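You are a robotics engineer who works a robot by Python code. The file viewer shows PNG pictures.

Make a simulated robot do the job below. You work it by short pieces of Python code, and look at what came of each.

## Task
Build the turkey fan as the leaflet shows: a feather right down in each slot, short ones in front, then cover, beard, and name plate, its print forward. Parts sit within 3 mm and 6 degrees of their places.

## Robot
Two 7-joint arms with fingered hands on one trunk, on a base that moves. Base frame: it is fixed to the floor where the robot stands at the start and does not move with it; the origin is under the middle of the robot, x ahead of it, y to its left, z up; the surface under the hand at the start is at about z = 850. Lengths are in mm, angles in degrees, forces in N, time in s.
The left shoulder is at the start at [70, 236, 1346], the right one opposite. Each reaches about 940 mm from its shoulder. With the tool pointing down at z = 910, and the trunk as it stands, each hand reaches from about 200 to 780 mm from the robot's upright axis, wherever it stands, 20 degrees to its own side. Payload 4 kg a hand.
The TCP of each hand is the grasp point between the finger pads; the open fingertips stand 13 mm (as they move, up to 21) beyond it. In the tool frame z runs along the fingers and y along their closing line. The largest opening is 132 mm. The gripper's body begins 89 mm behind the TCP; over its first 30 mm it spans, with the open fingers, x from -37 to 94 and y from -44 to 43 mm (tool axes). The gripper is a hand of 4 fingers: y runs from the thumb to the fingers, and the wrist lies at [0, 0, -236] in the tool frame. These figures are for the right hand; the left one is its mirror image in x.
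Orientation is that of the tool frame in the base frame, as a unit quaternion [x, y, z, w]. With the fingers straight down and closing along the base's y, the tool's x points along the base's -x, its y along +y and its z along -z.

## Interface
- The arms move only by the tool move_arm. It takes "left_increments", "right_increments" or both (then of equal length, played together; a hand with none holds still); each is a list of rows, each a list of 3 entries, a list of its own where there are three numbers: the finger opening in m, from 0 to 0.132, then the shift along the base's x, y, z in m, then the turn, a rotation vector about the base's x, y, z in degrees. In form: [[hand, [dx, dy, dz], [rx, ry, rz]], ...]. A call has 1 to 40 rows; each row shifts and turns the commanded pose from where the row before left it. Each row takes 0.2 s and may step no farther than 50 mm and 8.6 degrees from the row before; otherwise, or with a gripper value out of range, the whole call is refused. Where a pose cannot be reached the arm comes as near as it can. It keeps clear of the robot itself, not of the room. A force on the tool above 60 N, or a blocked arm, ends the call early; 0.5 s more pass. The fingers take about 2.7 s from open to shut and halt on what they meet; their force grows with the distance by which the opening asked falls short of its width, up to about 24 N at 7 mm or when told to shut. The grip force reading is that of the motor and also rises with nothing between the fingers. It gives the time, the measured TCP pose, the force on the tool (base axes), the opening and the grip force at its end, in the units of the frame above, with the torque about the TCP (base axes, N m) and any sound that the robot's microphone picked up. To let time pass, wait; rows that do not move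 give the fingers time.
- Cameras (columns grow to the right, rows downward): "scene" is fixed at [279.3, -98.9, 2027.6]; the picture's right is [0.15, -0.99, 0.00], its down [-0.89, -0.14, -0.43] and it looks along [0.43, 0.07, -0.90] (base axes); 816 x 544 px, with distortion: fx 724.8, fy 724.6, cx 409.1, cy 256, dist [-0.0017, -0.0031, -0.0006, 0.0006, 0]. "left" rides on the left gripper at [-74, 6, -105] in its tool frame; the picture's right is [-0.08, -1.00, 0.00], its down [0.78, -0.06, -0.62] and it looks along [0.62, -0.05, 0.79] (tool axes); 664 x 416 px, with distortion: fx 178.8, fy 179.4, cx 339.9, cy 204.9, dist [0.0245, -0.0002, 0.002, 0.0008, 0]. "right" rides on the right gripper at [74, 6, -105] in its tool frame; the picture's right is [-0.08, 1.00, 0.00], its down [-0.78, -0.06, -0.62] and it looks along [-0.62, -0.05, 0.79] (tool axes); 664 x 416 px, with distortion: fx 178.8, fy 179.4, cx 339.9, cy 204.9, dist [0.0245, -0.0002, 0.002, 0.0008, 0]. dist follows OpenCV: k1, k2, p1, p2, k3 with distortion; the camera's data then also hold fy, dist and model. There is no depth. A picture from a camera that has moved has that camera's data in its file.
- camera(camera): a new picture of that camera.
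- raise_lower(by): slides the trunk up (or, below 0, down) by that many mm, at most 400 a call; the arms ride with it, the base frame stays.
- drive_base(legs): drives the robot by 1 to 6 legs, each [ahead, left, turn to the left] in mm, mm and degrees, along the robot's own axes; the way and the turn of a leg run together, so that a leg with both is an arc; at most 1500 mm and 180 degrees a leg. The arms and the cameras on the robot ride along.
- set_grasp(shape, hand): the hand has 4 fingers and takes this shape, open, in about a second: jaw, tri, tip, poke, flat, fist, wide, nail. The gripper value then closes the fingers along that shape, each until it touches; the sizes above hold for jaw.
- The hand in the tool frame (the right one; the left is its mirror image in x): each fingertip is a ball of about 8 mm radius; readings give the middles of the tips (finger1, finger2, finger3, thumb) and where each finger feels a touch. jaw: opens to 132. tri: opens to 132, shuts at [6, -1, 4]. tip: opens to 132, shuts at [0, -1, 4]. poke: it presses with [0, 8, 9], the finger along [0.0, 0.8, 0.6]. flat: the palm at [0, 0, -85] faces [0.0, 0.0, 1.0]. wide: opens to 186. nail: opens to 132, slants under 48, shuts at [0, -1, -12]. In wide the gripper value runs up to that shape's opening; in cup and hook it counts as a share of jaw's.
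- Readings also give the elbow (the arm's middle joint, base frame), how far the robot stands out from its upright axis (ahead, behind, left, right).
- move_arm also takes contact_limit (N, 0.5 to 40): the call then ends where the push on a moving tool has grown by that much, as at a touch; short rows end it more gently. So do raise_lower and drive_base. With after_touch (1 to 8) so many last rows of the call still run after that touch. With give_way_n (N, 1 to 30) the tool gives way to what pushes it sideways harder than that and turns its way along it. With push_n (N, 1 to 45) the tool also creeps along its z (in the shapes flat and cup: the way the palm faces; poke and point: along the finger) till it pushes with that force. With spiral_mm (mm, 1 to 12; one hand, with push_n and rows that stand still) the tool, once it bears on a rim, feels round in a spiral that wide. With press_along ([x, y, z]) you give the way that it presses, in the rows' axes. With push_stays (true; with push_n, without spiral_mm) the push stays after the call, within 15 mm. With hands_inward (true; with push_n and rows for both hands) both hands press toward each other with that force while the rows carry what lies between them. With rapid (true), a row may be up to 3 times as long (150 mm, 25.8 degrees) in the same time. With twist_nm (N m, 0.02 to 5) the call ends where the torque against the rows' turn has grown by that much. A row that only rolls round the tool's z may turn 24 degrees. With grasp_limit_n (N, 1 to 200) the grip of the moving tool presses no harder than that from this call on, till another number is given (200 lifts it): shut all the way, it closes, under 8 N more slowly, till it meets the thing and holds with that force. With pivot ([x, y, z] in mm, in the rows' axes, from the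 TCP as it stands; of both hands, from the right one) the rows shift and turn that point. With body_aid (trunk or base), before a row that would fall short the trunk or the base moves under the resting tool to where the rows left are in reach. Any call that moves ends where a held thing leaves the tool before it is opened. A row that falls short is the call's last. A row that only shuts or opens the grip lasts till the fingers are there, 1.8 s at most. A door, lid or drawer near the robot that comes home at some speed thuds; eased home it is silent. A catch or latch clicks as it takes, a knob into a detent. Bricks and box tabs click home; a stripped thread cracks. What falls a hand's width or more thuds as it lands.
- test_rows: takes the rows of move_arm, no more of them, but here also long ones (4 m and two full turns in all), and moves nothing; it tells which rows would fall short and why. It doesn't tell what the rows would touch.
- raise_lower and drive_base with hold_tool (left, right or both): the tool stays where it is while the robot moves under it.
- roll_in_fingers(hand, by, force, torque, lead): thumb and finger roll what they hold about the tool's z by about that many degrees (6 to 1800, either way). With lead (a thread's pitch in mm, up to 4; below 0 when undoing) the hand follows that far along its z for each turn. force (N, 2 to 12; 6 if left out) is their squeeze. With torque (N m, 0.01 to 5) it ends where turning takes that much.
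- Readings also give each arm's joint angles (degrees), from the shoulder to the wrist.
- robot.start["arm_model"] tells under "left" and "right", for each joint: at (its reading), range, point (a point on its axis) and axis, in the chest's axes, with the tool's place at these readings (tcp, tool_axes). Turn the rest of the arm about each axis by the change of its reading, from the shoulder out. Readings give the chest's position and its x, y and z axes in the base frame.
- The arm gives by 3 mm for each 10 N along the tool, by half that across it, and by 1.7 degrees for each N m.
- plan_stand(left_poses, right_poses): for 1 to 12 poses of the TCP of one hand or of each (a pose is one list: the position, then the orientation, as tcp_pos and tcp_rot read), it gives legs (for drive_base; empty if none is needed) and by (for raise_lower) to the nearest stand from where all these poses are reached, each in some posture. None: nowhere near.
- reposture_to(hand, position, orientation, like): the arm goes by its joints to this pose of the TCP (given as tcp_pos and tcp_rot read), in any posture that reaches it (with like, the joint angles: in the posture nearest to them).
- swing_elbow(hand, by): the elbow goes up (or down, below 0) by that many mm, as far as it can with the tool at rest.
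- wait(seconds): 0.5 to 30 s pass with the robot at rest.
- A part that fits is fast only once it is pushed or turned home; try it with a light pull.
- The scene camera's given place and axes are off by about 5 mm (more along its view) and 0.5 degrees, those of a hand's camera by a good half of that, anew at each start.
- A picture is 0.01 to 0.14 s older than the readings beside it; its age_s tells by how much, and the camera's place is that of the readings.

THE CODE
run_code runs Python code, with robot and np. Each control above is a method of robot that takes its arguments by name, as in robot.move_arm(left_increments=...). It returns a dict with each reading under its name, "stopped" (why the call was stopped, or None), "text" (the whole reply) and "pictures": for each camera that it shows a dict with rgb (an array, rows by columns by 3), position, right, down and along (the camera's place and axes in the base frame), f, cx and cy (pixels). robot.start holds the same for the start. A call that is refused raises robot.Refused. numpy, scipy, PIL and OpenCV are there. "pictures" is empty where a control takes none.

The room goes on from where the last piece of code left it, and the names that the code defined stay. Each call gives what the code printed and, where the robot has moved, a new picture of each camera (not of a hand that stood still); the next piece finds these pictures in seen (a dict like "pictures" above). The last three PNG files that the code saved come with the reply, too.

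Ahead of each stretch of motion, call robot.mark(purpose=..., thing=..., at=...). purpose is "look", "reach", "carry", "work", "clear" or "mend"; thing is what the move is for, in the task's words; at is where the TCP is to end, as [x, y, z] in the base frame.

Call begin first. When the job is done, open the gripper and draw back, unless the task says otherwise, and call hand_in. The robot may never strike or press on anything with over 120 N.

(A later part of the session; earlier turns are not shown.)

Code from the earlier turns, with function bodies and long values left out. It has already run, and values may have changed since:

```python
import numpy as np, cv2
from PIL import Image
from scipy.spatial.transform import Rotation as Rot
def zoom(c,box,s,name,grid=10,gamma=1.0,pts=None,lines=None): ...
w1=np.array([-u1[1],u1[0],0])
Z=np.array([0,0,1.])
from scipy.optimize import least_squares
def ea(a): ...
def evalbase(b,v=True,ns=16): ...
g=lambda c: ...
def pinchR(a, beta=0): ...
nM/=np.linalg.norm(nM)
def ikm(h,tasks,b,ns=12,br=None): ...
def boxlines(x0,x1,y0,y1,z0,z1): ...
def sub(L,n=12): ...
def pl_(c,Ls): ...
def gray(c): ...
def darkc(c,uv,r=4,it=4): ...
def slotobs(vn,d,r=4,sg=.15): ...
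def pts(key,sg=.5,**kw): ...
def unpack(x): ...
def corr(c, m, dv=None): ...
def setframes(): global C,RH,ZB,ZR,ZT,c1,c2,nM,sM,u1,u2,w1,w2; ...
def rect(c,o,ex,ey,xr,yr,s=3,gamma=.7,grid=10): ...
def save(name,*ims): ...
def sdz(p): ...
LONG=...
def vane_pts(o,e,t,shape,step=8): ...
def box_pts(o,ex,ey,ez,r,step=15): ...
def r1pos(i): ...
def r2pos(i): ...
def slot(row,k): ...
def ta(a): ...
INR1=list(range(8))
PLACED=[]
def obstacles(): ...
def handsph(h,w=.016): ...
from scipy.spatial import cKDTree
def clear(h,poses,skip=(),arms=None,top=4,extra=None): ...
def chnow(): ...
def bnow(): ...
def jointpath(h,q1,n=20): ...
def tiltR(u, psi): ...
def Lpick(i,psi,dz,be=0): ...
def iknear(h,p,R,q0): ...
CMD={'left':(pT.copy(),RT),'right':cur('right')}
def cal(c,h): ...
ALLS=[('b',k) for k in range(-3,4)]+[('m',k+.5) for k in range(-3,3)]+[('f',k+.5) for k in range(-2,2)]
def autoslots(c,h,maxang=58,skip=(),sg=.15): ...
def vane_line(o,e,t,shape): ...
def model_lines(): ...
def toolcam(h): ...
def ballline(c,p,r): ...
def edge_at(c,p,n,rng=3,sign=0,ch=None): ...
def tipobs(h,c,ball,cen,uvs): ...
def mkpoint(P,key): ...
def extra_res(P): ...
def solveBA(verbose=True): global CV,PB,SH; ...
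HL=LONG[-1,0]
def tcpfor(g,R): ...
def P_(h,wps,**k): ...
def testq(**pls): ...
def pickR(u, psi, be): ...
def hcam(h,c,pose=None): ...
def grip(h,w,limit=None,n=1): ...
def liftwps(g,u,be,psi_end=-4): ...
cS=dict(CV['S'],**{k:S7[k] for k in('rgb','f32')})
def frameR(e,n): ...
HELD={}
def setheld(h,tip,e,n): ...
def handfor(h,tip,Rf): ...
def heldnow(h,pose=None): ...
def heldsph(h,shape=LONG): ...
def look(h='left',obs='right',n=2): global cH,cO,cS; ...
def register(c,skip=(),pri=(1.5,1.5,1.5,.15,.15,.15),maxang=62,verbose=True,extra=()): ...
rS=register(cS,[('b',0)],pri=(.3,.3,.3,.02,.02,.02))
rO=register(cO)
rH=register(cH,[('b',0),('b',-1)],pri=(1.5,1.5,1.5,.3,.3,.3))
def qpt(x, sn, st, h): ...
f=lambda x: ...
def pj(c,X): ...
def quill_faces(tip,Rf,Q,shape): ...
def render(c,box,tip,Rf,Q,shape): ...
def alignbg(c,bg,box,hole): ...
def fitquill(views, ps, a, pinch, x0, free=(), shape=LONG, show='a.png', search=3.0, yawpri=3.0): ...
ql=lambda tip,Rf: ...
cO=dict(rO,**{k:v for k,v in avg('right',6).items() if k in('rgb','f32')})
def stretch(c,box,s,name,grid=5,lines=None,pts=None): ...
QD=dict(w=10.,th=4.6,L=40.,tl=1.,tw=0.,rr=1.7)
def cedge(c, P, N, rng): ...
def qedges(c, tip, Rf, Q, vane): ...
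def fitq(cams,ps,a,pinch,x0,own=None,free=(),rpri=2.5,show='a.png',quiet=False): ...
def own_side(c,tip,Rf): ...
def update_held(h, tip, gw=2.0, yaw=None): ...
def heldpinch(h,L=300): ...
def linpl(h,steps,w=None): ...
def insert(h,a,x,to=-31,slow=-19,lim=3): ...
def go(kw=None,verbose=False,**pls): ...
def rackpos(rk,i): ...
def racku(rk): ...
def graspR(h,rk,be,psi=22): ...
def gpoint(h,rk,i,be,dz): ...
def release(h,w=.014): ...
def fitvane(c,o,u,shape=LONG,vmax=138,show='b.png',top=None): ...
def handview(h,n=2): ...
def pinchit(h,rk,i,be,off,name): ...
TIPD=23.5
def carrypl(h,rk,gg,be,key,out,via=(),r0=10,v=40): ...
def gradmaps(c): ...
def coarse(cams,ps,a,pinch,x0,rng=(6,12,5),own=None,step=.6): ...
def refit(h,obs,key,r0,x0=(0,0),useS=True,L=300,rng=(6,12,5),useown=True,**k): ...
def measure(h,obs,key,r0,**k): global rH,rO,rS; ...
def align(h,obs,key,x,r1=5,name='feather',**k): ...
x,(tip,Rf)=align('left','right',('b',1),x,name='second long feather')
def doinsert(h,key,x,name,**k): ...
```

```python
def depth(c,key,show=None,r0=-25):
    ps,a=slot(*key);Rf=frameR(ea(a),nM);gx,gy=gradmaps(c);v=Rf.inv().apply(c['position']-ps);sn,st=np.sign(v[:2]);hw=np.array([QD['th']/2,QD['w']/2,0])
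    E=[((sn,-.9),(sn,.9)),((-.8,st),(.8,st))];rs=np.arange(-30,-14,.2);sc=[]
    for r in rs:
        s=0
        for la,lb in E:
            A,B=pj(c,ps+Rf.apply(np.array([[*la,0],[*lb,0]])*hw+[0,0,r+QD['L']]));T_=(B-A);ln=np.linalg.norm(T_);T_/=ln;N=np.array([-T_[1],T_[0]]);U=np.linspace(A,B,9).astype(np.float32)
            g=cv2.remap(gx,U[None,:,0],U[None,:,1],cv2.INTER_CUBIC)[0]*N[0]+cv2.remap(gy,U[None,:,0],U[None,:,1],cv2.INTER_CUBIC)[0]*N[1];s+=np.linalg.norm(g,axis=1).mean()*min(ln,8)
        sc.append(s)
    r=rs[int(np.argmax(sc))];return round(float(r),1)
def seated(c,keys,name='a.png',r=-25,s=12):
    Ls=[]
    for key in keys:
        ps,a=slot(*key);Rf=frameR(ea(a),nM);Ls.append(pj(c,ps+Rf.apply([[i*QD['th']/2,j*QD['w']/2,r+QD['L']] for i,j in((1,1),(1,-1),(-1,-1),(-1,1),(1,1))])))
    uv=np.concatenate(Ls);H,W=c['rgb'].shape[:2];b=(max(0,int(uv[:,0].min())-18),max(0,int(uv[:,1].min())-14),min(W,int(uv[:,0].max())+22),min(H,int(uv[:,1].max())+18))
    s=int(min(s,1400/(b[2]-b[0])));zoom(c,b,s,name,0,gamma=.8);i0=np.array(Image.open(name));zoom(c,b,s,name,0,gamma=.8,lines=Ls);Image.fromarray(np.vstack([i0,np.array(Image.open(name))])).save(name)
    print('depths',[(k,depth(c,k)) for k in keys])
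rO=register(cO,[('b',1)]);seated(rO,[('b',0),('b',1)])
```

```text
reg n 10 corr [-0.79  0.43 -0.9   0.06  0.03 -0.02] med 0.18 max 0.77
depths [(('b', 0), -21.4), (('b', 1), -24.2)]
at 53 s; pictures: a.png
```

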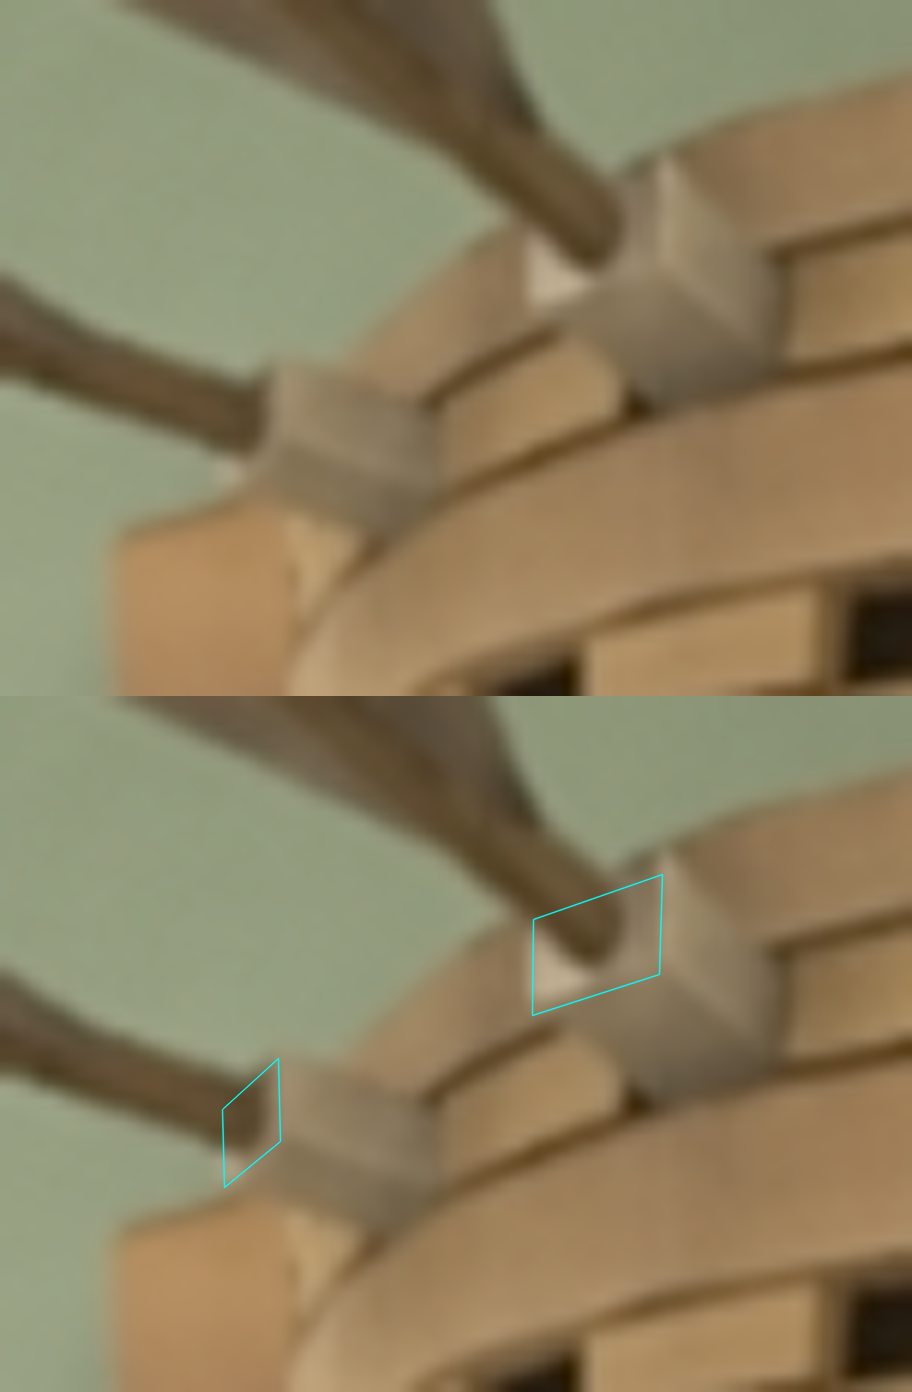

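```python
def nextpre(h,key,rk,i,be,name,prev,side,back=45,via=None,run=True):
    ps,a=slot(*key);p,R=CMD[h]
    robot.mark(purpose='clear',thing=prev,at=(p+ea(a)*back).tolist());release(h);PLACED.append(key)
    Rg=graspR(h,rk,be);pre=tcpfor(gpoint(h,rk,i,be,18),Rg)
    W=[(p+ea(a)*back,R)]+(via or [])+[(pre+Z*35+side*60,Rg,.012),(pre,Rg)]
    pl=P_(h,W,v=[20]+[45]*(len(W)-2)+[25],blend=[14]+[50]*(len(W)-2))
    clear(h,pl[2:],top=5)
    if testq(**{h:pl}) and run:
        robot.mark(purpose='reach',thing=name,at=pre.tolist());go(**{h:pl})
        return fitvane(handview(h),rackpos(rk,i),racku(rk))
print(sdz([r1pos(i) for i in range(8)]))
off=nextpre('left',('b',1),1,4,0,'third long feather','second long feather',-w1)
def tryinsert(h,key,be,rk=1,rs=(55,30,10,-25),psi=-5):
    ps,a=slot(*key);R4=pickR(racku(rk),psi,be);g=gpoint(h,rk,4,be,-19);p4=tcpfor(g,R4);tip=rackpos(rk,4)-Z*TIPD;sv=HELD.get(h)
    HELD[h]=(R4.inv().apply(tip-p4),R4.inv()*frameR(Z,racku(rk)))
    P=[handfor(h,ps+ea(a)*r,frameR(ea(a),nM))+(0.,) for r in rs];HELD[h]=sv
    sc,Q,A=ikm(h,[('',p,R) for p,R,_ in P],bnow(),16,'B');print(key,be,'margins',sc.round());clear(h,P,arms=A,top=4)
sv=list(INR1)
INR1[:]=[0,1,5,6,7]
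for be in(0,-10):tryinsert('left',('b',2),be)
INR1[:]=[0,1,6,7];tryinsert('left',('b',3),0)
INR1[:]=[0,1,7];tryinsert('left',('b',3),0);tryinsert('left',('m',2.5),0)
INR1[:]=sv
```

```text
[[ 466.75 -146.03  883.71]
 [ 464.61 -110.09  883.71]
 [ 462.46  -74.16  883.71]
 [ 460.32  -38.22  883.71]
 [ 458.18   -2.29  883.71]
 [ 456.03   33.65  883.71]
 [ 453.89   69.59  883.71]
 [ 451.74  105.52  883.71]]
open 13.9 [0.4, -0.8, -0.5] []
left clear [('b1', 6.1, 0, 0), ('r1_4', 9.3, 12, 15), ('r1_5', 23.1, 12, 45), ('r1_6', 53.1, 12, 46), ('b0', 79.2, 0, 30)]
['every row is in reach']
left rows 14 err [-0.95  0.66 -2.57] [ 0.07 -0.13  0.05]
stopped: None clock 58.2
left pos [805.0, 311.8, 1199.5] rot [-0.595, 0.781, -0.152, 0.117] F [0.5, 0.0, 0.3] w 13.2 gf 0.0 q [125.1, 70.9, -122.4, 116.9, -68.3, -3.2, -53.0] elbow [487.8, 539.8, 1510.0]
vane du,dw,dz,yaw [ 3.11 -1.28  0.19  0.02] n 9 med 0.29
('b', 2) 0 margins [29. 31. 33. 35.]
left clear [('r1_5', 36.2, 2, 67), ('r1_6', 60.4, 3, 67), ('b1', 69.9, 3, 30), ('leaflet', 79.8, 3, 56)]
('b', 2) -10 margins [26. 28. 29. 31.]
left clear [('r1_5', 55.5, 3, 67), ('b1', 66.9, 3, 30), ('r1_6', 73.9, 3, 67), ('leaflet', 81.8, 3, 56)]
('b', 3) 0 margins [26. 32. 35. 39.]
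left clear [('r1_6', 0.4, 0, 56), ('shelf', 31.7, 3, 56), ('r1_7', 35.5, 1, 56), ('leaflet', 58.8, 3, 56)]
('b', 3) 0 margins [26. 32. 35. 39.]
left clear [('shelf', 31.7, 3, 56), ('r1_7', 35.5, 1, 56), ('leaflet', 58.8, 3, 56), ('r1_1', 67.7, 1, 9)]
('m', 2.5) 0 margins [31. 34. 35. 38.]
left clear [('r1_7', 60.4, 0, 56), ('shelf', 72.8, 3, 56), ('leaflet', 78.8, 3, 56), ('r1_1', 104.5, 3, 67)]
at 58 s; pictures: scene, left, b.png
```

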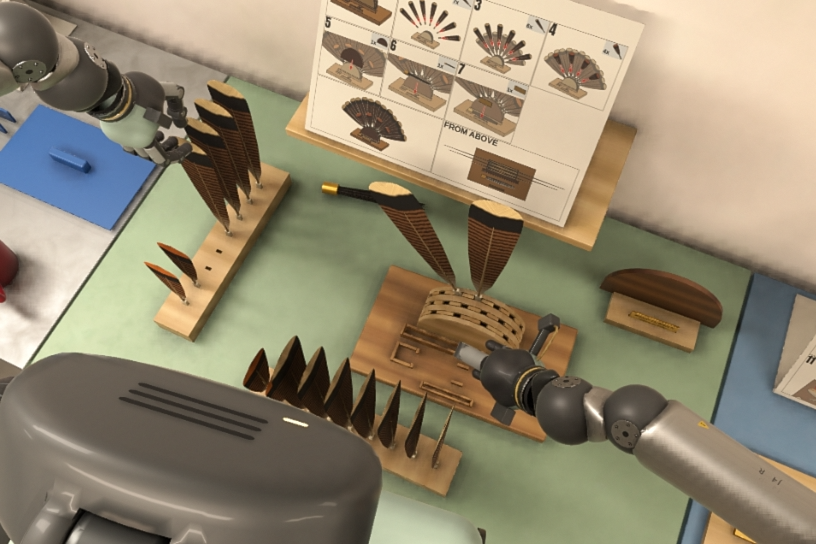

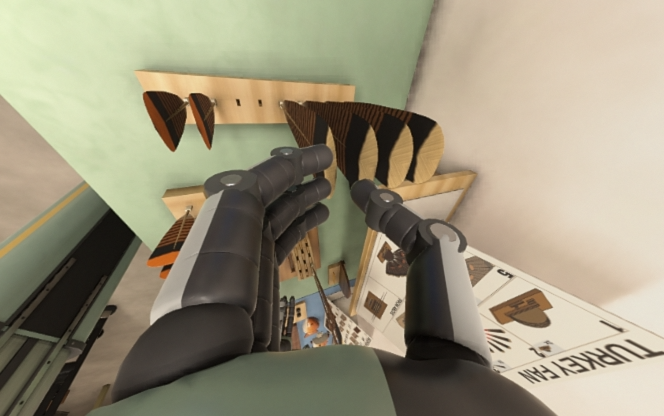

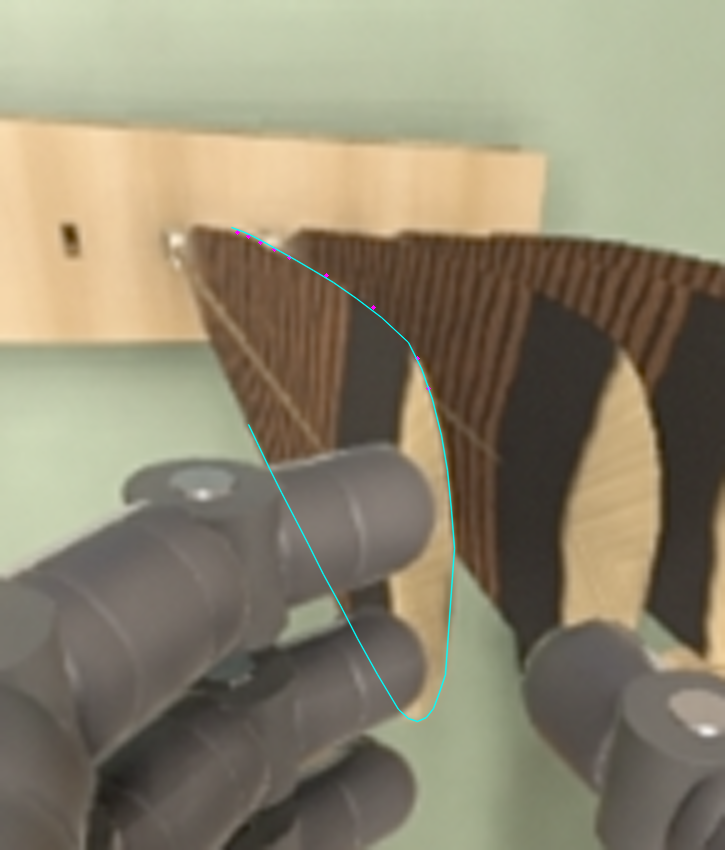

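```python
gg=pinchit('left',1,4,0,off*.75,'third long feather')
if gg is not None:
    pl=carrypl('left',1,gg,0,('b',2),-w1)
    clear('left',pl[6:],extra=heldsph('left'),top=6)
    if testq(left=pl):
        robot.mark(purpose='carry',thing='third long feather',at=pl[-1][0].tolist())
        go(left=pl)
        x,(tip,Rf)=measure('left','right',('b',2),11,x0=(1,4))
```

```text
left rows 8 err [-0.74 -1.1  -1.57] [ 0.16 -0.06  0.06]
stopped: None clock 60.2
left pos [807.2, 308.5, 1163.5] rot [-0.595, 0.781, -0.151, 0.117] F [0.8, 0.7, 0.2] w 13.2 gf 0.0 q [120.0, 70.6, -123.6, 116.2, -63.5, -6.8, -54.0] elbow [493.1, 539.8, 1497.2]
grip 1.7 14.9 [[-23.5, 0.3, 6.9], [0.2, 0.8, 7.2], [21.9, -0.7, 8.2], [-0.4, -5.1, 0.8]]
left clear [('hub', 8.5, 12, 207), ('rack1', 20.4, 0, 207), ('r1_5', 28.1, 0, 47), ('b1', 28.6, 12, 70), ('r1_6', 50.3, 0, 52), ('b0', 61.0, 12, 207)]
['every row is in reach']
left rows 18 err [ 0.26 -1.11 -1.92] [0.04 0.25 0.03]
stopped: None clock 65.4
left pos [772.2, 130.1, 1182.8] rot [-0.575, 0.729, -0.206, -0.309] F [-0.2, 0.4, -0.8] w 0.4 gf 15.1 q [103.2, 56.0, -112.4, 95.6, -50.8, 42.5, -44.5] elbow [570.9, 481.5, 1480.4]
reg n 10 corr [-0.35  1.09 -1.03  0.06  0.09 -0.02] med 0.14 max 0.45
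reg n 5 corr [-0.27 -0.08 -0.26  0.02 -0.01 -0.07] med 0.15 max 0.3
coarse [-1.4  9.4 12.3] 199
quill t,d,r,yaw [-2.52  9.29 11.25 -0.21] +- [0.87 0.32 0.52 1.04]
 cam 0 [-0.   0.3  0.3  0.3  0.2 -0.1 -0.3  0.2  0.3  0.2  0.3  0.5 -0.2]
 cam 1 [ 0.  -0.1 -0.3 -0.3 -0.1 -0.1 -0.2  0.  -0.1 -0.2 -0.3 -0.6]
 own 0.17
at 65 s; pictures: scene, left, a.png
```

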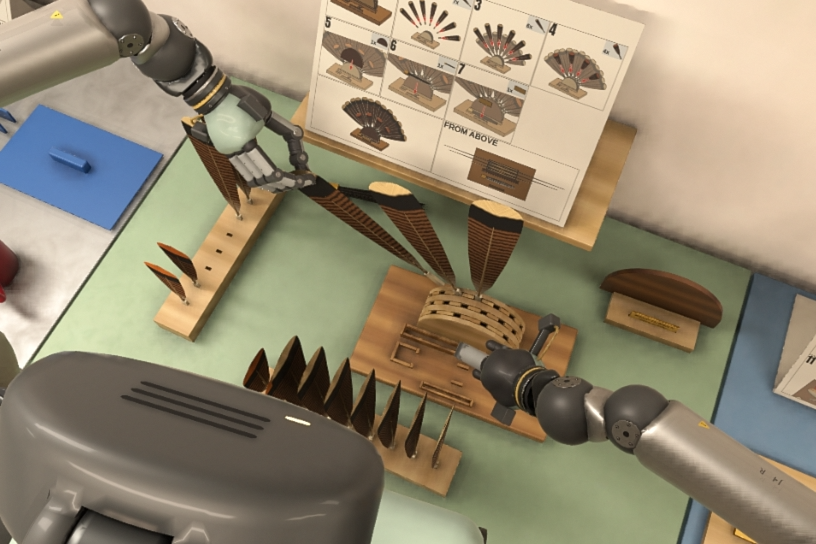

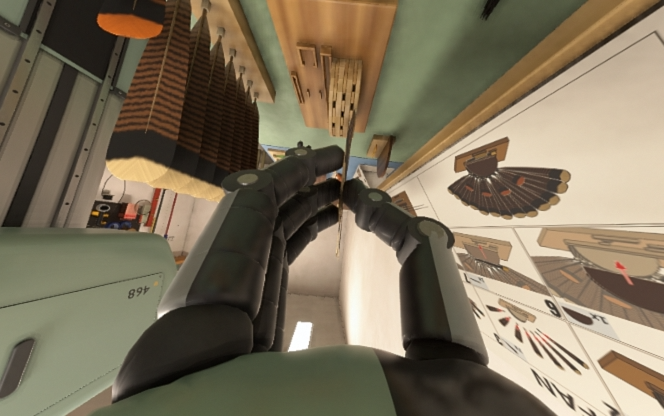

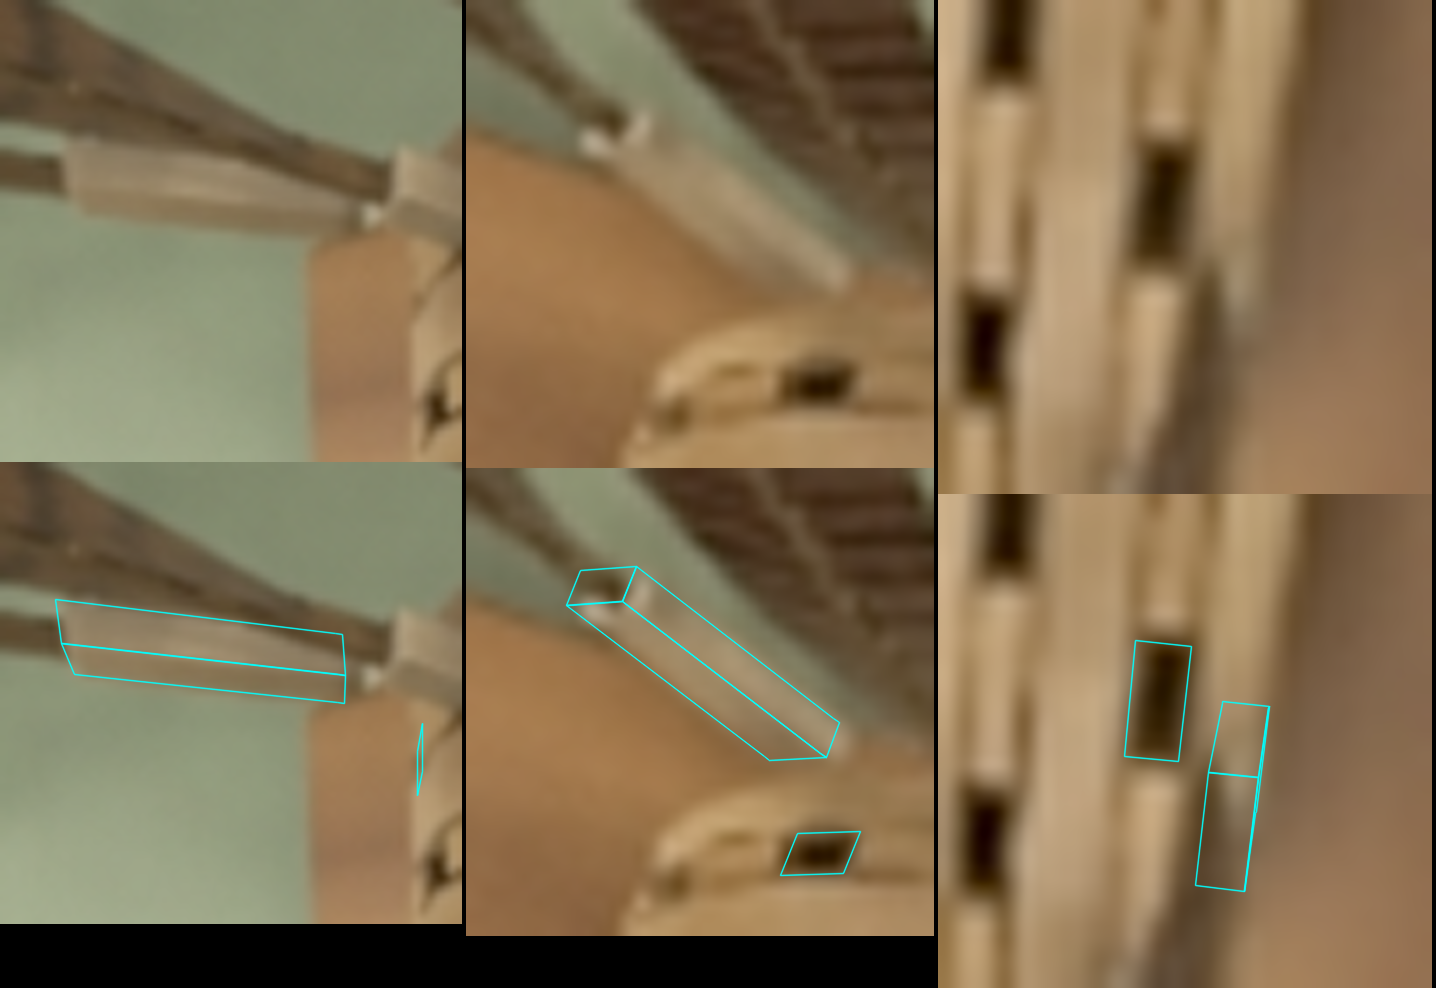

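```python
x,(tip,Rf)=align('left','right',('b',2),[-2.0,9.3,10.3],name='third long feather',quiet=False)
zoom(rH,(340,85,375,125),22,'c.png',5,gamma=.7)
```

```text
left rows 4 err [-2.16 -0.68 -2.2 ] [ 0.2  -0.02  0.04]
stopped: None clock 66.7
left pos [769.2, 127.0, 1178.8] rot [-0.571, 0.734, -0.193, -0.313] F [0.4, 0.3, -0.1] w 0.4 gf 14.9 q [103.1, 54.2, -112.9, 94.2, -51.7, 43.7, -45.3] elbow [580.6, 471.9, 1483.2]
reg n 10 corr [-0.22  0.87 -0.86  0.05  0.07 -0.02] med 0.2 max 0.45
reg n 5 corr [-0.32 -0.19 -0.35  0.04 -0.01 -0.13] med 0.06 max 0.18
coarse [-0.6 -1.   4.7] 203
quill t,d,r,yaw [-18.22 -10.04   4.01  -0.25] +- [0.87 0.36 0.53 1.66]
 cam 0 [ 0.8 -0.5]
 cam 1 [-0.  -0.1 -0.3  0.7 -0.4  0.  -0.1  0.2 -0.3  0.  -0. ]
 own -0.02
at 67 s; pictures: scene, left, a.png, c.png
```

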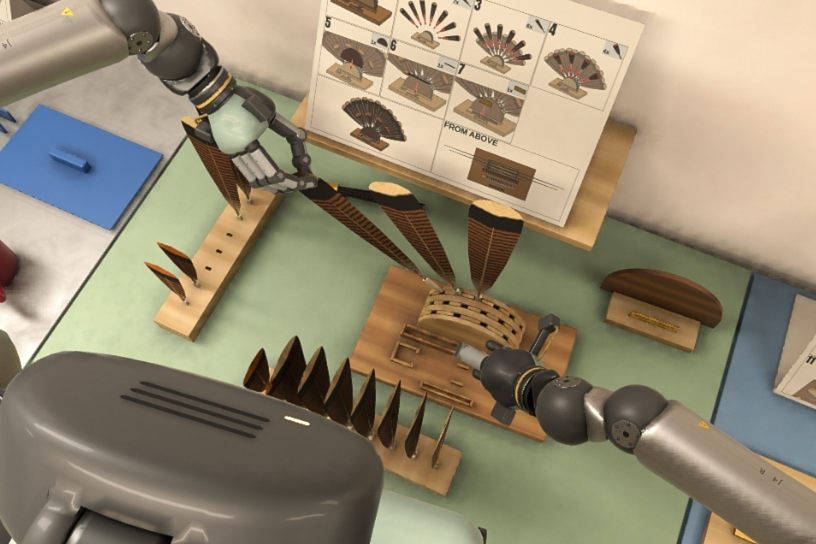

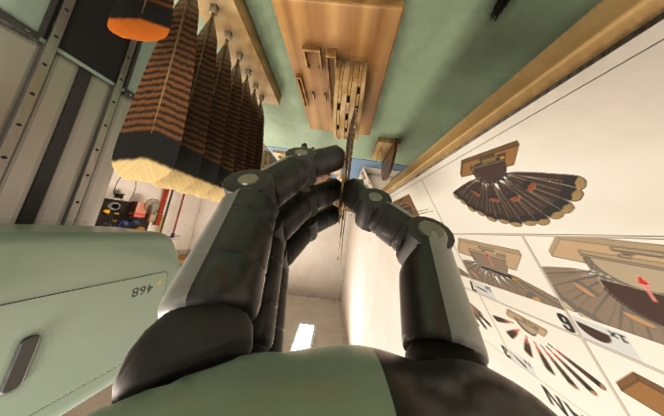

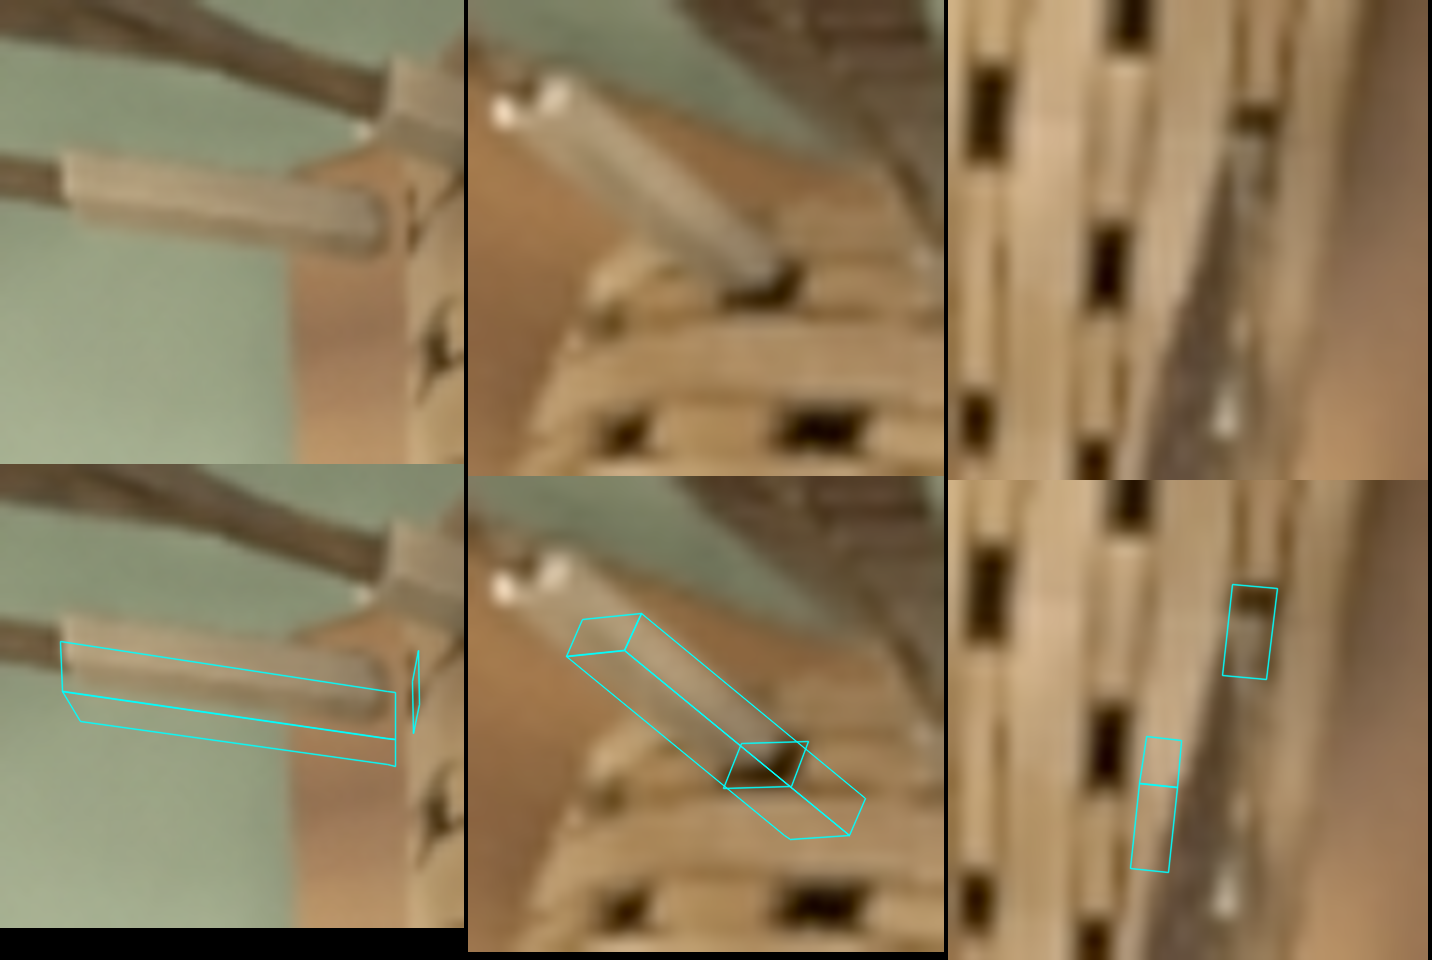

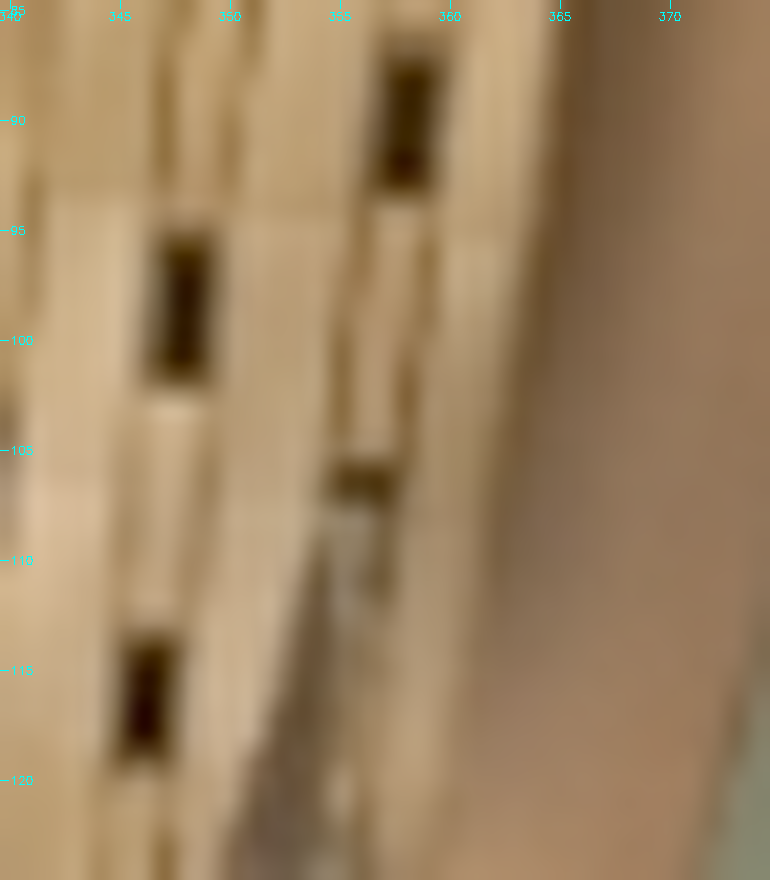

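```python
def fitq(cams,ps,a,pinch,x0,own=None,free=(),rpri=2.5,show='a.png',quiet=False,ownw=1.):
    def posef(x):
        tip=ps+ta(a)*x[0]+nM*x[1]+ea(a)*x[2];e=pinch-tip if pinch is not None else ea(a)
        return tip,frameR(e,Rot.from_rotvec(ea(a)*np.radians(x[3])).apply(nM))
    Qf=lambda x:dict(QD,**dict(zip(free,x[4:])))
    def W(x,l):
        tip,Rf=posef(x);Q=Qf(x);return tip+Rf.apply(np.array(l,float)*[Q['th']/2,Q['w']/2,Q['L']])
    x0=np.r_[x0,[QD[k] for k in free]].astype(float);x=x0.copy();allc=list(cams)+([own] if own is not None else [])
    for rmm in(1.5,1,1):
        ms=[]
        for ci,c in enumerate(allc):
            tip,Rf=posef(x);sc=c['f']/np.linalg.norm(c['position']-tip)
            if c is own:
                if not ownw or abs(x[1])>2 or x[2]>8:continue
                st=own_side(c,tip,Rf);E=[((-.5,st,0),(.5,st,0),1.3*ownw,'end')]
            else:E=qedges(c,tip,Rf,Qf(x),None)
            for la,lb,w,kind in E:
                A,B=pj(c,W(x,[la,lb]));T_=(B-A)/np.linalg.norm(B-A);N=np.array([-T_[1],T_[0]]);m=cedge(c,np.linspace(A,B,7),N,max(1.2,rmm*sc*1.3)+(.5 if kind=='end' and c is not own else 0))
                if m and m[1]>4:ms.append((ci,(np.array(la)+lb)/2,(A+B)/2+N*m[0],N,w*min(1,m[1]/15)*(1.5 if kind=='end' else 1),kind))
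        def f(x):
            r=np.array([w*(pj(allc[ci],W(x,l))[0]-p)@N/.3 for ci,l,p,N,w,k in ms]);r=r/(1+(r/2)**2)**.4
            return np.r_[r,(x[:2]-x0[:2])/3,(x[2]-x0[2])/rpri,(x[3]-x0[3])/2,(x[4:]-x0[4:])/1.5]
        s=least_squares(f,x);x=s.x
    sd=np.sqrt(np.diag(np.linalg.inv(s.jac.T@s.jac)));print('quill t,d,r,yaw',x,'+-',sd)
    if not quiet:
        for ci in range(len(allc)):print(' cam',ci,' '.join('%s%.1f'%('e' if k=='end' else '',(pj(allc[ci],W(x,l))[0]-p)@N) for c_,l,p,N,w,k in ms if c_==ci))
    tip,Rf=posef(x)
    if show:
        ims=[]
        for c in allc:
            Ls=[pj(c,f_[2]+[f_[2][0]]) for f_ in quill_faces(tip,Rf,Qf(x),None) if f_[1]@(c['position']-f_[2][0])>0]
            Ls.append(pj(c,[ps+ta(a)*i*5.5+nM*j*3 for i,j in((1,1),(1,-1),(-1,-1),(-1,1),(1,1))]))
            uv=np.concatenate(Ls);cen=(uv.min(0)+uv.max(0))/2;hs=int(np.ptp(uv,axis=0).max()/2+6);H,W_=c['rgb'].shape[:2]
            b=(max(0,int(cen[0])-hs),max(0,int(cen[1])-hs),min(W_,int(cen[0])+hs),min(H,int(cen[1])+hs));sc=int(230/hs)
            zoom(c,b,sc,'t.png',0,gamma=.8);i0=np.array(Image.open('t.png'));zoom(c,b,sc,'t.png',0,gamma=.8,lines=Ls);ims.append(np.vstack([i0,np.array(Image.open('t.png'))]))
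        save(show,*ims);os.remove('t.png')
    return x,(tip,Rf)
import os
def refit(h,obs,key,r0,x0=(0,0),useS=True,L=300,rng=(6,12,5),useown=True,**k):
    ps,a=slot(*key);cams=([rO] if obs else [])+([rS] if useS else []);pin=heldpinch(h,L) if L else None;own=rH if useown else None
    g=coarse(cams,ps,a,pin,np.array([x0[0],x0[1],r0]),rng,None)
    return fitq(cams,ps,a,pin,[g[0],g[1],g[2],0],own=own,**k)
refit('left','right',('b',2),5,rng=(3,4,3),ownw=0,show=None)
x,_=refit('left','right',('b',2),5,rng=(3,4,3))
```

```text
coarse [-0.6 -1.   4.7] 200
quill t,d,r,yaw [-1.75 -1.13  3.96 -0.94] +- [0.96 0.37 0.3  1.08]
 cam 0 0.0 0.0 -0.0 -0.1 0.3 -0.0 -0.1 0.0 e-0.1 e1.7
 cam 1 0.1 0.0 -0.1 -0.1 0.1 -0.0 -0.1 -0.1 0.1 0.0 0.0 -0.0
 cam 2 
coarse [-0.6 -1.   4.7] 200
quill t,d,r,yaw [-2.19 -1.3   4.   -1.09] +- [0.26 0.14 0.3  1.02]
 cam 0 -0.0 -0.0 -0.1 -0.1 0.3 -0.0 -0.1 -0.0 e-0.1 e1.6
 cam 1 0.2 0.0 0.0 -0.0 0.2 0.0 -0.1 -0.0 0.2 0.1 0.0 -0.0
 cam 2 e-0.0
at 67 s; pictures: a.png
```

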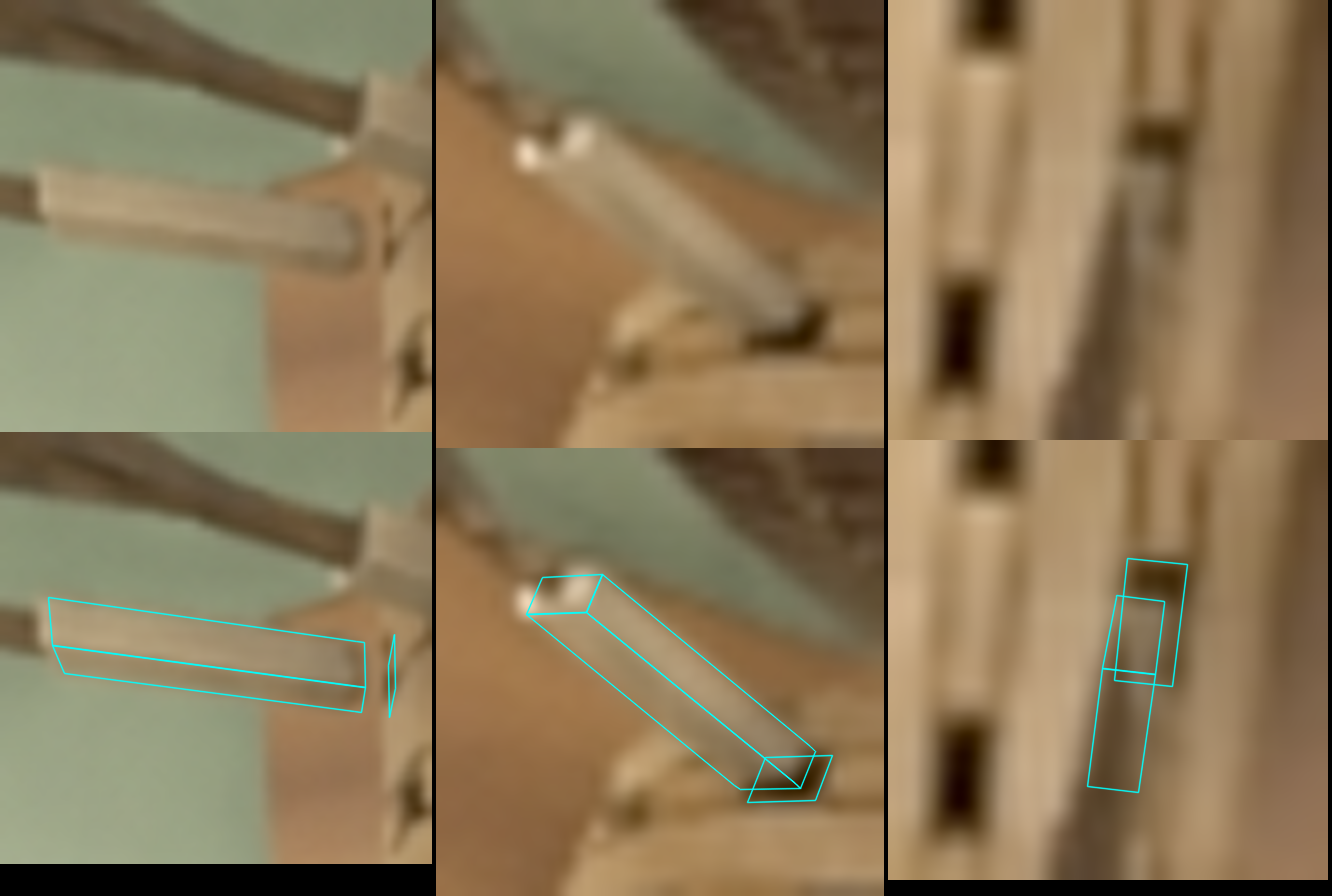

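```python
r=doinsert('left',('b',2),[-1.6,-1.05,5.0],'third long feather')
look();rO=register(cO,[('b',2)]);seated(rO,[('b',0),('b',1),('b',2)],r=-24.5)
```

```text
left rows 18 err [-1.18  2.9   2.84] [ 0.2  -0.02  0.04]
stopped: stopped in row 15 (left hand): the force on the tool changed by as much as was asked; the commanded pose now lies on the row's line, as far along as the tool got clock 70.2
left pos [766.3, 107.3, 1156.6] rot [-0.571, 0.734, -0.193, -0.313] F [1.2, 0.9, 2.1] w 0.4 gf 14.8 q [99.5, 52.5, -111.9, 94.5, -48.9, 40.8, -43.7] elbow [588.1, 462.2, 1467.6]
tip r by arm -27.2
['left_touch: [[-23.4, 0.4, 3.7], [0.5, 0.5, 3.5], [22.6, 0.3, 3.2], [0.1, -2.0, 4.1]]']
reg n 10 corr [-0.27  1.06 -1.04  0.06  0.08 -0.04] med 0.15 max 0.43
depths [(('b', 0), -21.2), (('b', 1), -23.4), (('b', 2), -24.8)]
at 70 s; pictures: scene, left, a.png
```

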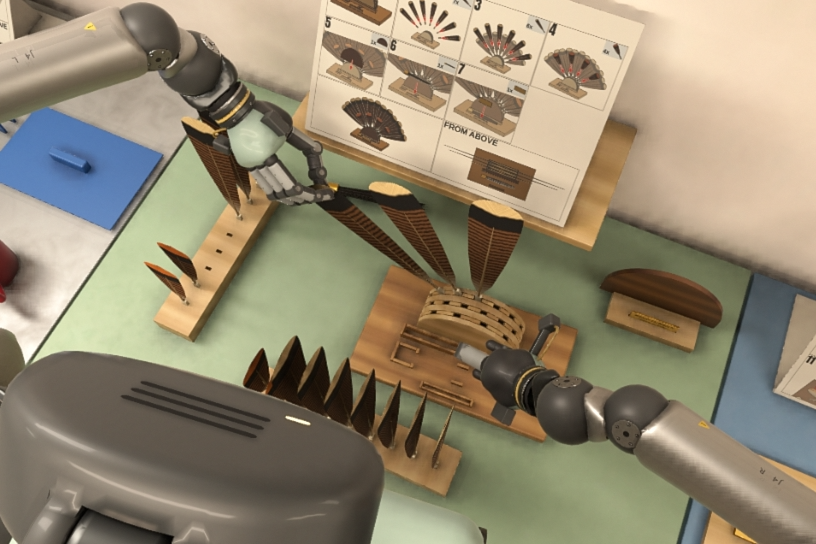

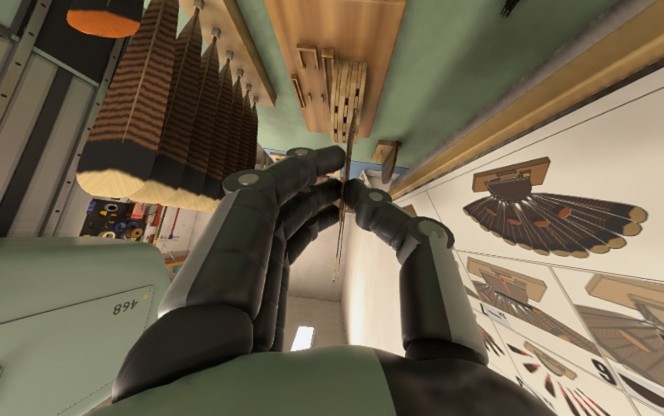

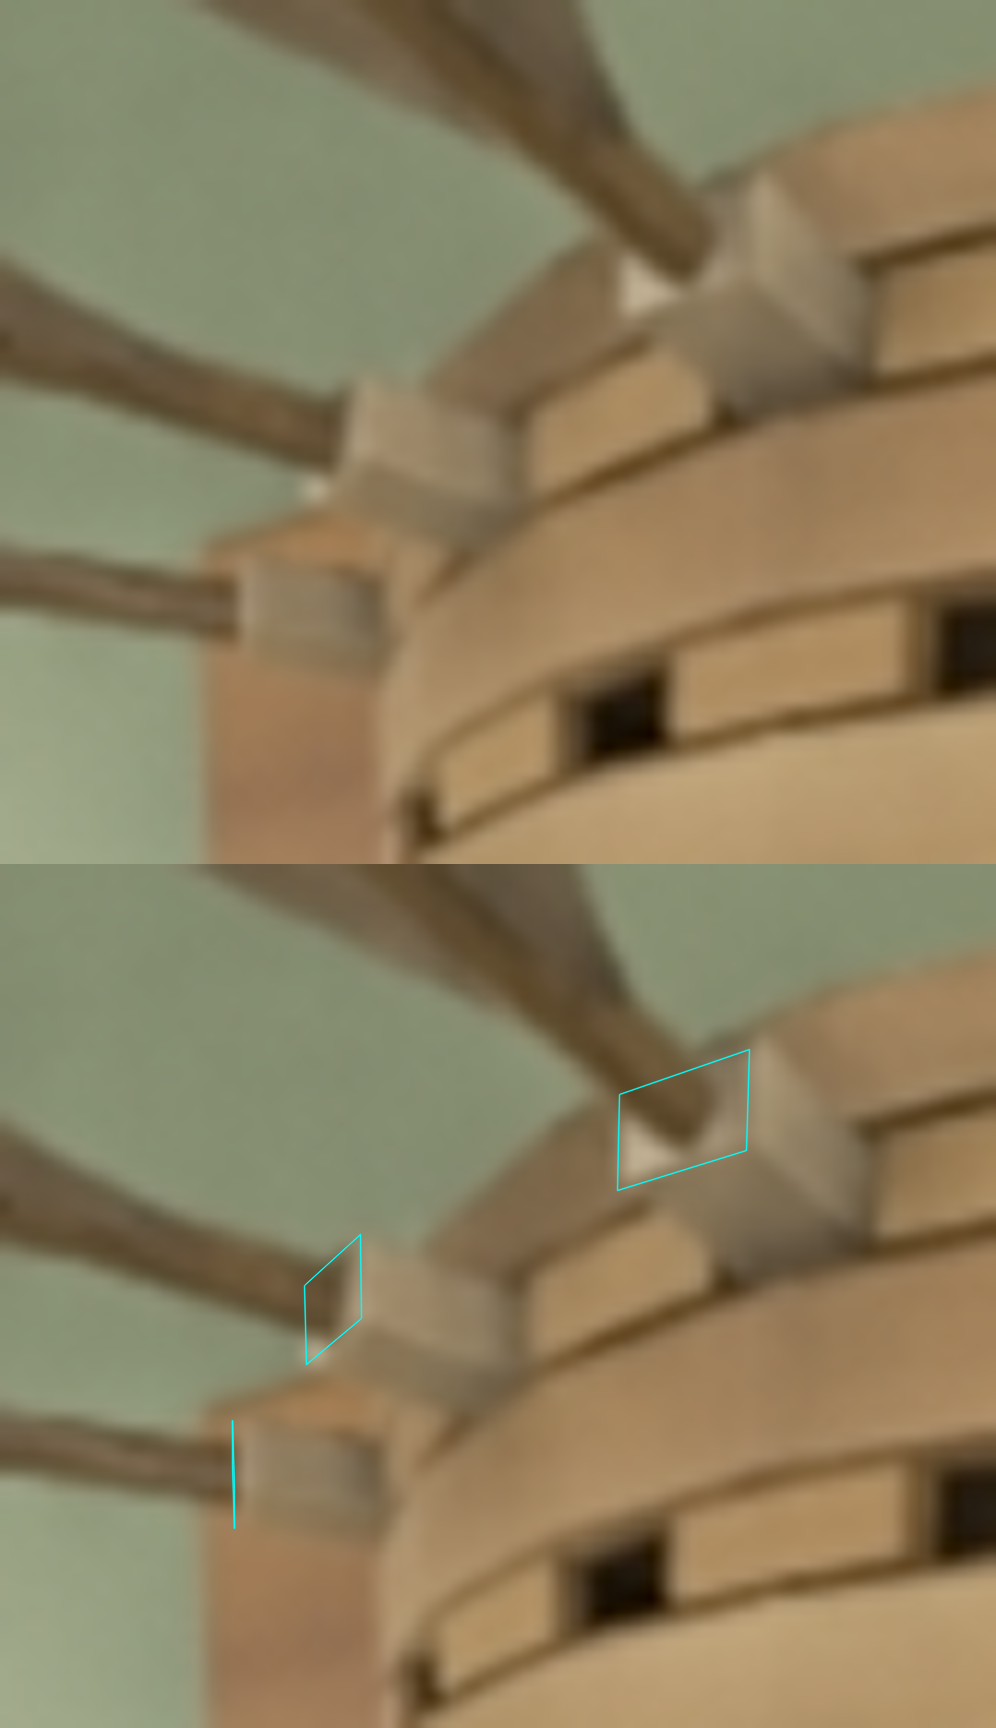

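```python
def gpoint(h,rk,i,be,dz):
    R=graspR(h,rk,be,0);w=R.apply([0,0,-1]);w[2]=0
    return rackpos(rk,i)+Z*(HL+dz-(abs(be)/45)**2*7*(dz<0))+w*12
def trypick(h,rk,i,be,b=None):
    ts=[];P=[]
    for nm,psi,dz in(('pre',22,18),('g',22,-19),('l',-4,11),('l2',-4,45)):
        R=graspR(h,rk,be,psi);p=tcpfor(gpoint(h,rk,i,be,dz),R);ts.append((nm,p,R));P.append((p,R,.012 if psi>0 else 0.))
    sc,Q,A=ikm(h,ts,b or bnow(),20,'B');print('pick',i,be,'margins',sc.round());clear(h,P,arms=A,skip=['r%d_%d'%(rk,i)],top=3)
sv=list(INR1);svp=list(PLACED);PLACED.append(('b',2))
for be in(-45,-35,-25):
    INR1[:]=sv;trypick('left',1,5,be);INR1[:]=[0,1,6,7];tryinsert('left',('b',3),be,rs=(40,10,-25))
for be in(25,35):
    INR1[:]=sv;trypick('left',1,5,be);INR1[:]=[0,1,6,7];tryinsert('left',('b',-1),be,rs=(55,10,-25))
INR1[:]=sv;PLACED[:]=svp
```

```text
pick 5 -45 margins [3. 3. 0. 0.]
left clear [('r1_6', 1.6, 1, 50), ('r1_7', 33.4, 1, 53), ('b2', 38.2, 1, 69)]
('b', 3) -45 margins [24. 26. 28.]
left clear [('r1_6', 17.0, 0, 60), ('shelf', 37.3, 2, 56), ('b2', 43.0, 2, 63), ('r1_7', 44.9, 0, 56)]
pick 5 -35 margins [6. 7. 3. 2.]
left clear [('r1_6', 2.6, 1, 50), ('r1_7', 35.4, 1, 53), ('b2', 73.0, 1, 69)]
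('b', 3) -35 margins [27. 29. 31.]
left clear [('r1_6', 8.5, 0, 59), ('shelf', 35.9, 2, 56), ('r1_7', 39.7, 0, 56), ('leaflet', 51.3, 2, 56)]
pick 5 -25 margins [ 9. 10.  5.  4.]
left clear [('r1_6', 2.7, 1, 50), ('r1_7', 36.5, 1, 53), ('b2', 107.2, 1, 69)]
('b', 3) -25 margins [29. 31. 33.]
left clear [('r1_6', 3.6, 0, 58), ('shelf', 33.5, 2, 56), ('r1_7', 36.7, 0, 56), ('leaflet', 52.4, 2, 56)]
pick 5 25 margins [26. 30. 12. 10.]
left clear [('r1_6', 2.7, 1, 50), ('r1_7', 36.5, 1, 53), ('shelf', 128.1, 1, 45)]
('b', -1) 25 margins [-25. -20. -14.]
left clear [('b0', 54.9, 2, 67), ('leaflet', 107.3, 2, 56), ('b1', 158.0, 2, 67), ('shelf', 173.3, 2, 45)]
pick 5 35 margins [28. 33. 10.  6.]
left clear [('r1_6', 2.6, 1, 50), ('r1_7', 35.4, 1, 53), ('shelf', 127.8, 1, 45)]
('b', -1) 35 margins [1. 5. 8.]
left clear [('b0', 31.1, 2, 67), ('leaflet', 106.2, 2, 56), ('b1', 131.5, 2, 67), ('shelf', 172.1, 2, 45)]
at 70 s; pictures: none, as the robot has not moved
```

```python
def fakeheld(h,rk,be,psi=-5.5):
    R4=pickR(racku(rk),psi,be);g=gpoint(h,rk,4,be,-19);p4=tcpfor(g,R4);tip=rackpos(rk,4)-Z*TIPD
    return (R4.inv().apply(tip-p4),R4.inv()*frameR(Z,racku(rk)))
def leanR(a,dl): return frameR(ea(a)*np.cos(np.radians(dl))-nM*np.sin(np.radians(dl)),nM)
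T6=cKDTree(vane_pts(r1pos(6),Z,w1,LONG,3));svh=HELD['left'];ps,a=slot('b',3)
for be in(0,-15,-25,-35):
    HELD['left']=fakeheld('left',1,be);o=[]
    for r_,dl,w in((40,8,0),(12,4,0),(5,3,0),(-10,2,0),(-24,0,0),(-24,0,.012),(0,0,.012)):
        p,R=handfor('left',ps+ea(a)*r_,leanR(a,dl));S=handsph('left',w);o.append((T6.query(p+R.apply(S[:,:3]))[0]-S[:,3]).min())
    print(be,np.round(o))
HELD['left']=svh
```

```text
0 [47. 28. 25. 23.  9.  9.  7.]
-15 [47. 31. 28. 24.  8.  8.  9.]
-25 [47. 35. 31. 23. 10. 10.  9.]
-35 [49. 39. 32. 28. 19. 19. 12.]
at 70 s; pictures: none, as the robot has not moved
```

```python
off=nextpre('left',('b',2),1,5,0,'fourth long feather','third long feather',-w1,back=40)
```

```text
open 15.5 [0.7, -0.2, -0.9] []
left clear [('b2', 5.6, 0, 0), ('r1_5', 9.3, 13, 15), ('r1_6', 23.1, 13, 45), ('r1_7', 53.1, 13, 46), ('b1', 76.0, 0, 30)]
['every row is in reach']
left rows 15 err [-0.85  0.53 -0.27] [ 0.13 -0.06  0.22]
stopped: None clock 75.1
left pos [839.8, 302.1, 1201.8] rot [-0.596, 0.78, -0.151, 0.117] F [-0.2, 0.3, 0.2] w 13.6 gf 0.0 q [120.4, 65.9, -119.1, 109.8, -66.8, -2.0, -54.5] elbow [517.4, 525.2, 1516.0]
vane du,dw,dz,yaw [ 2.42 -2.61  0.24 -0.08] n 9 med 0.36
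at 75 s; pictures: scene, left, b.png
```

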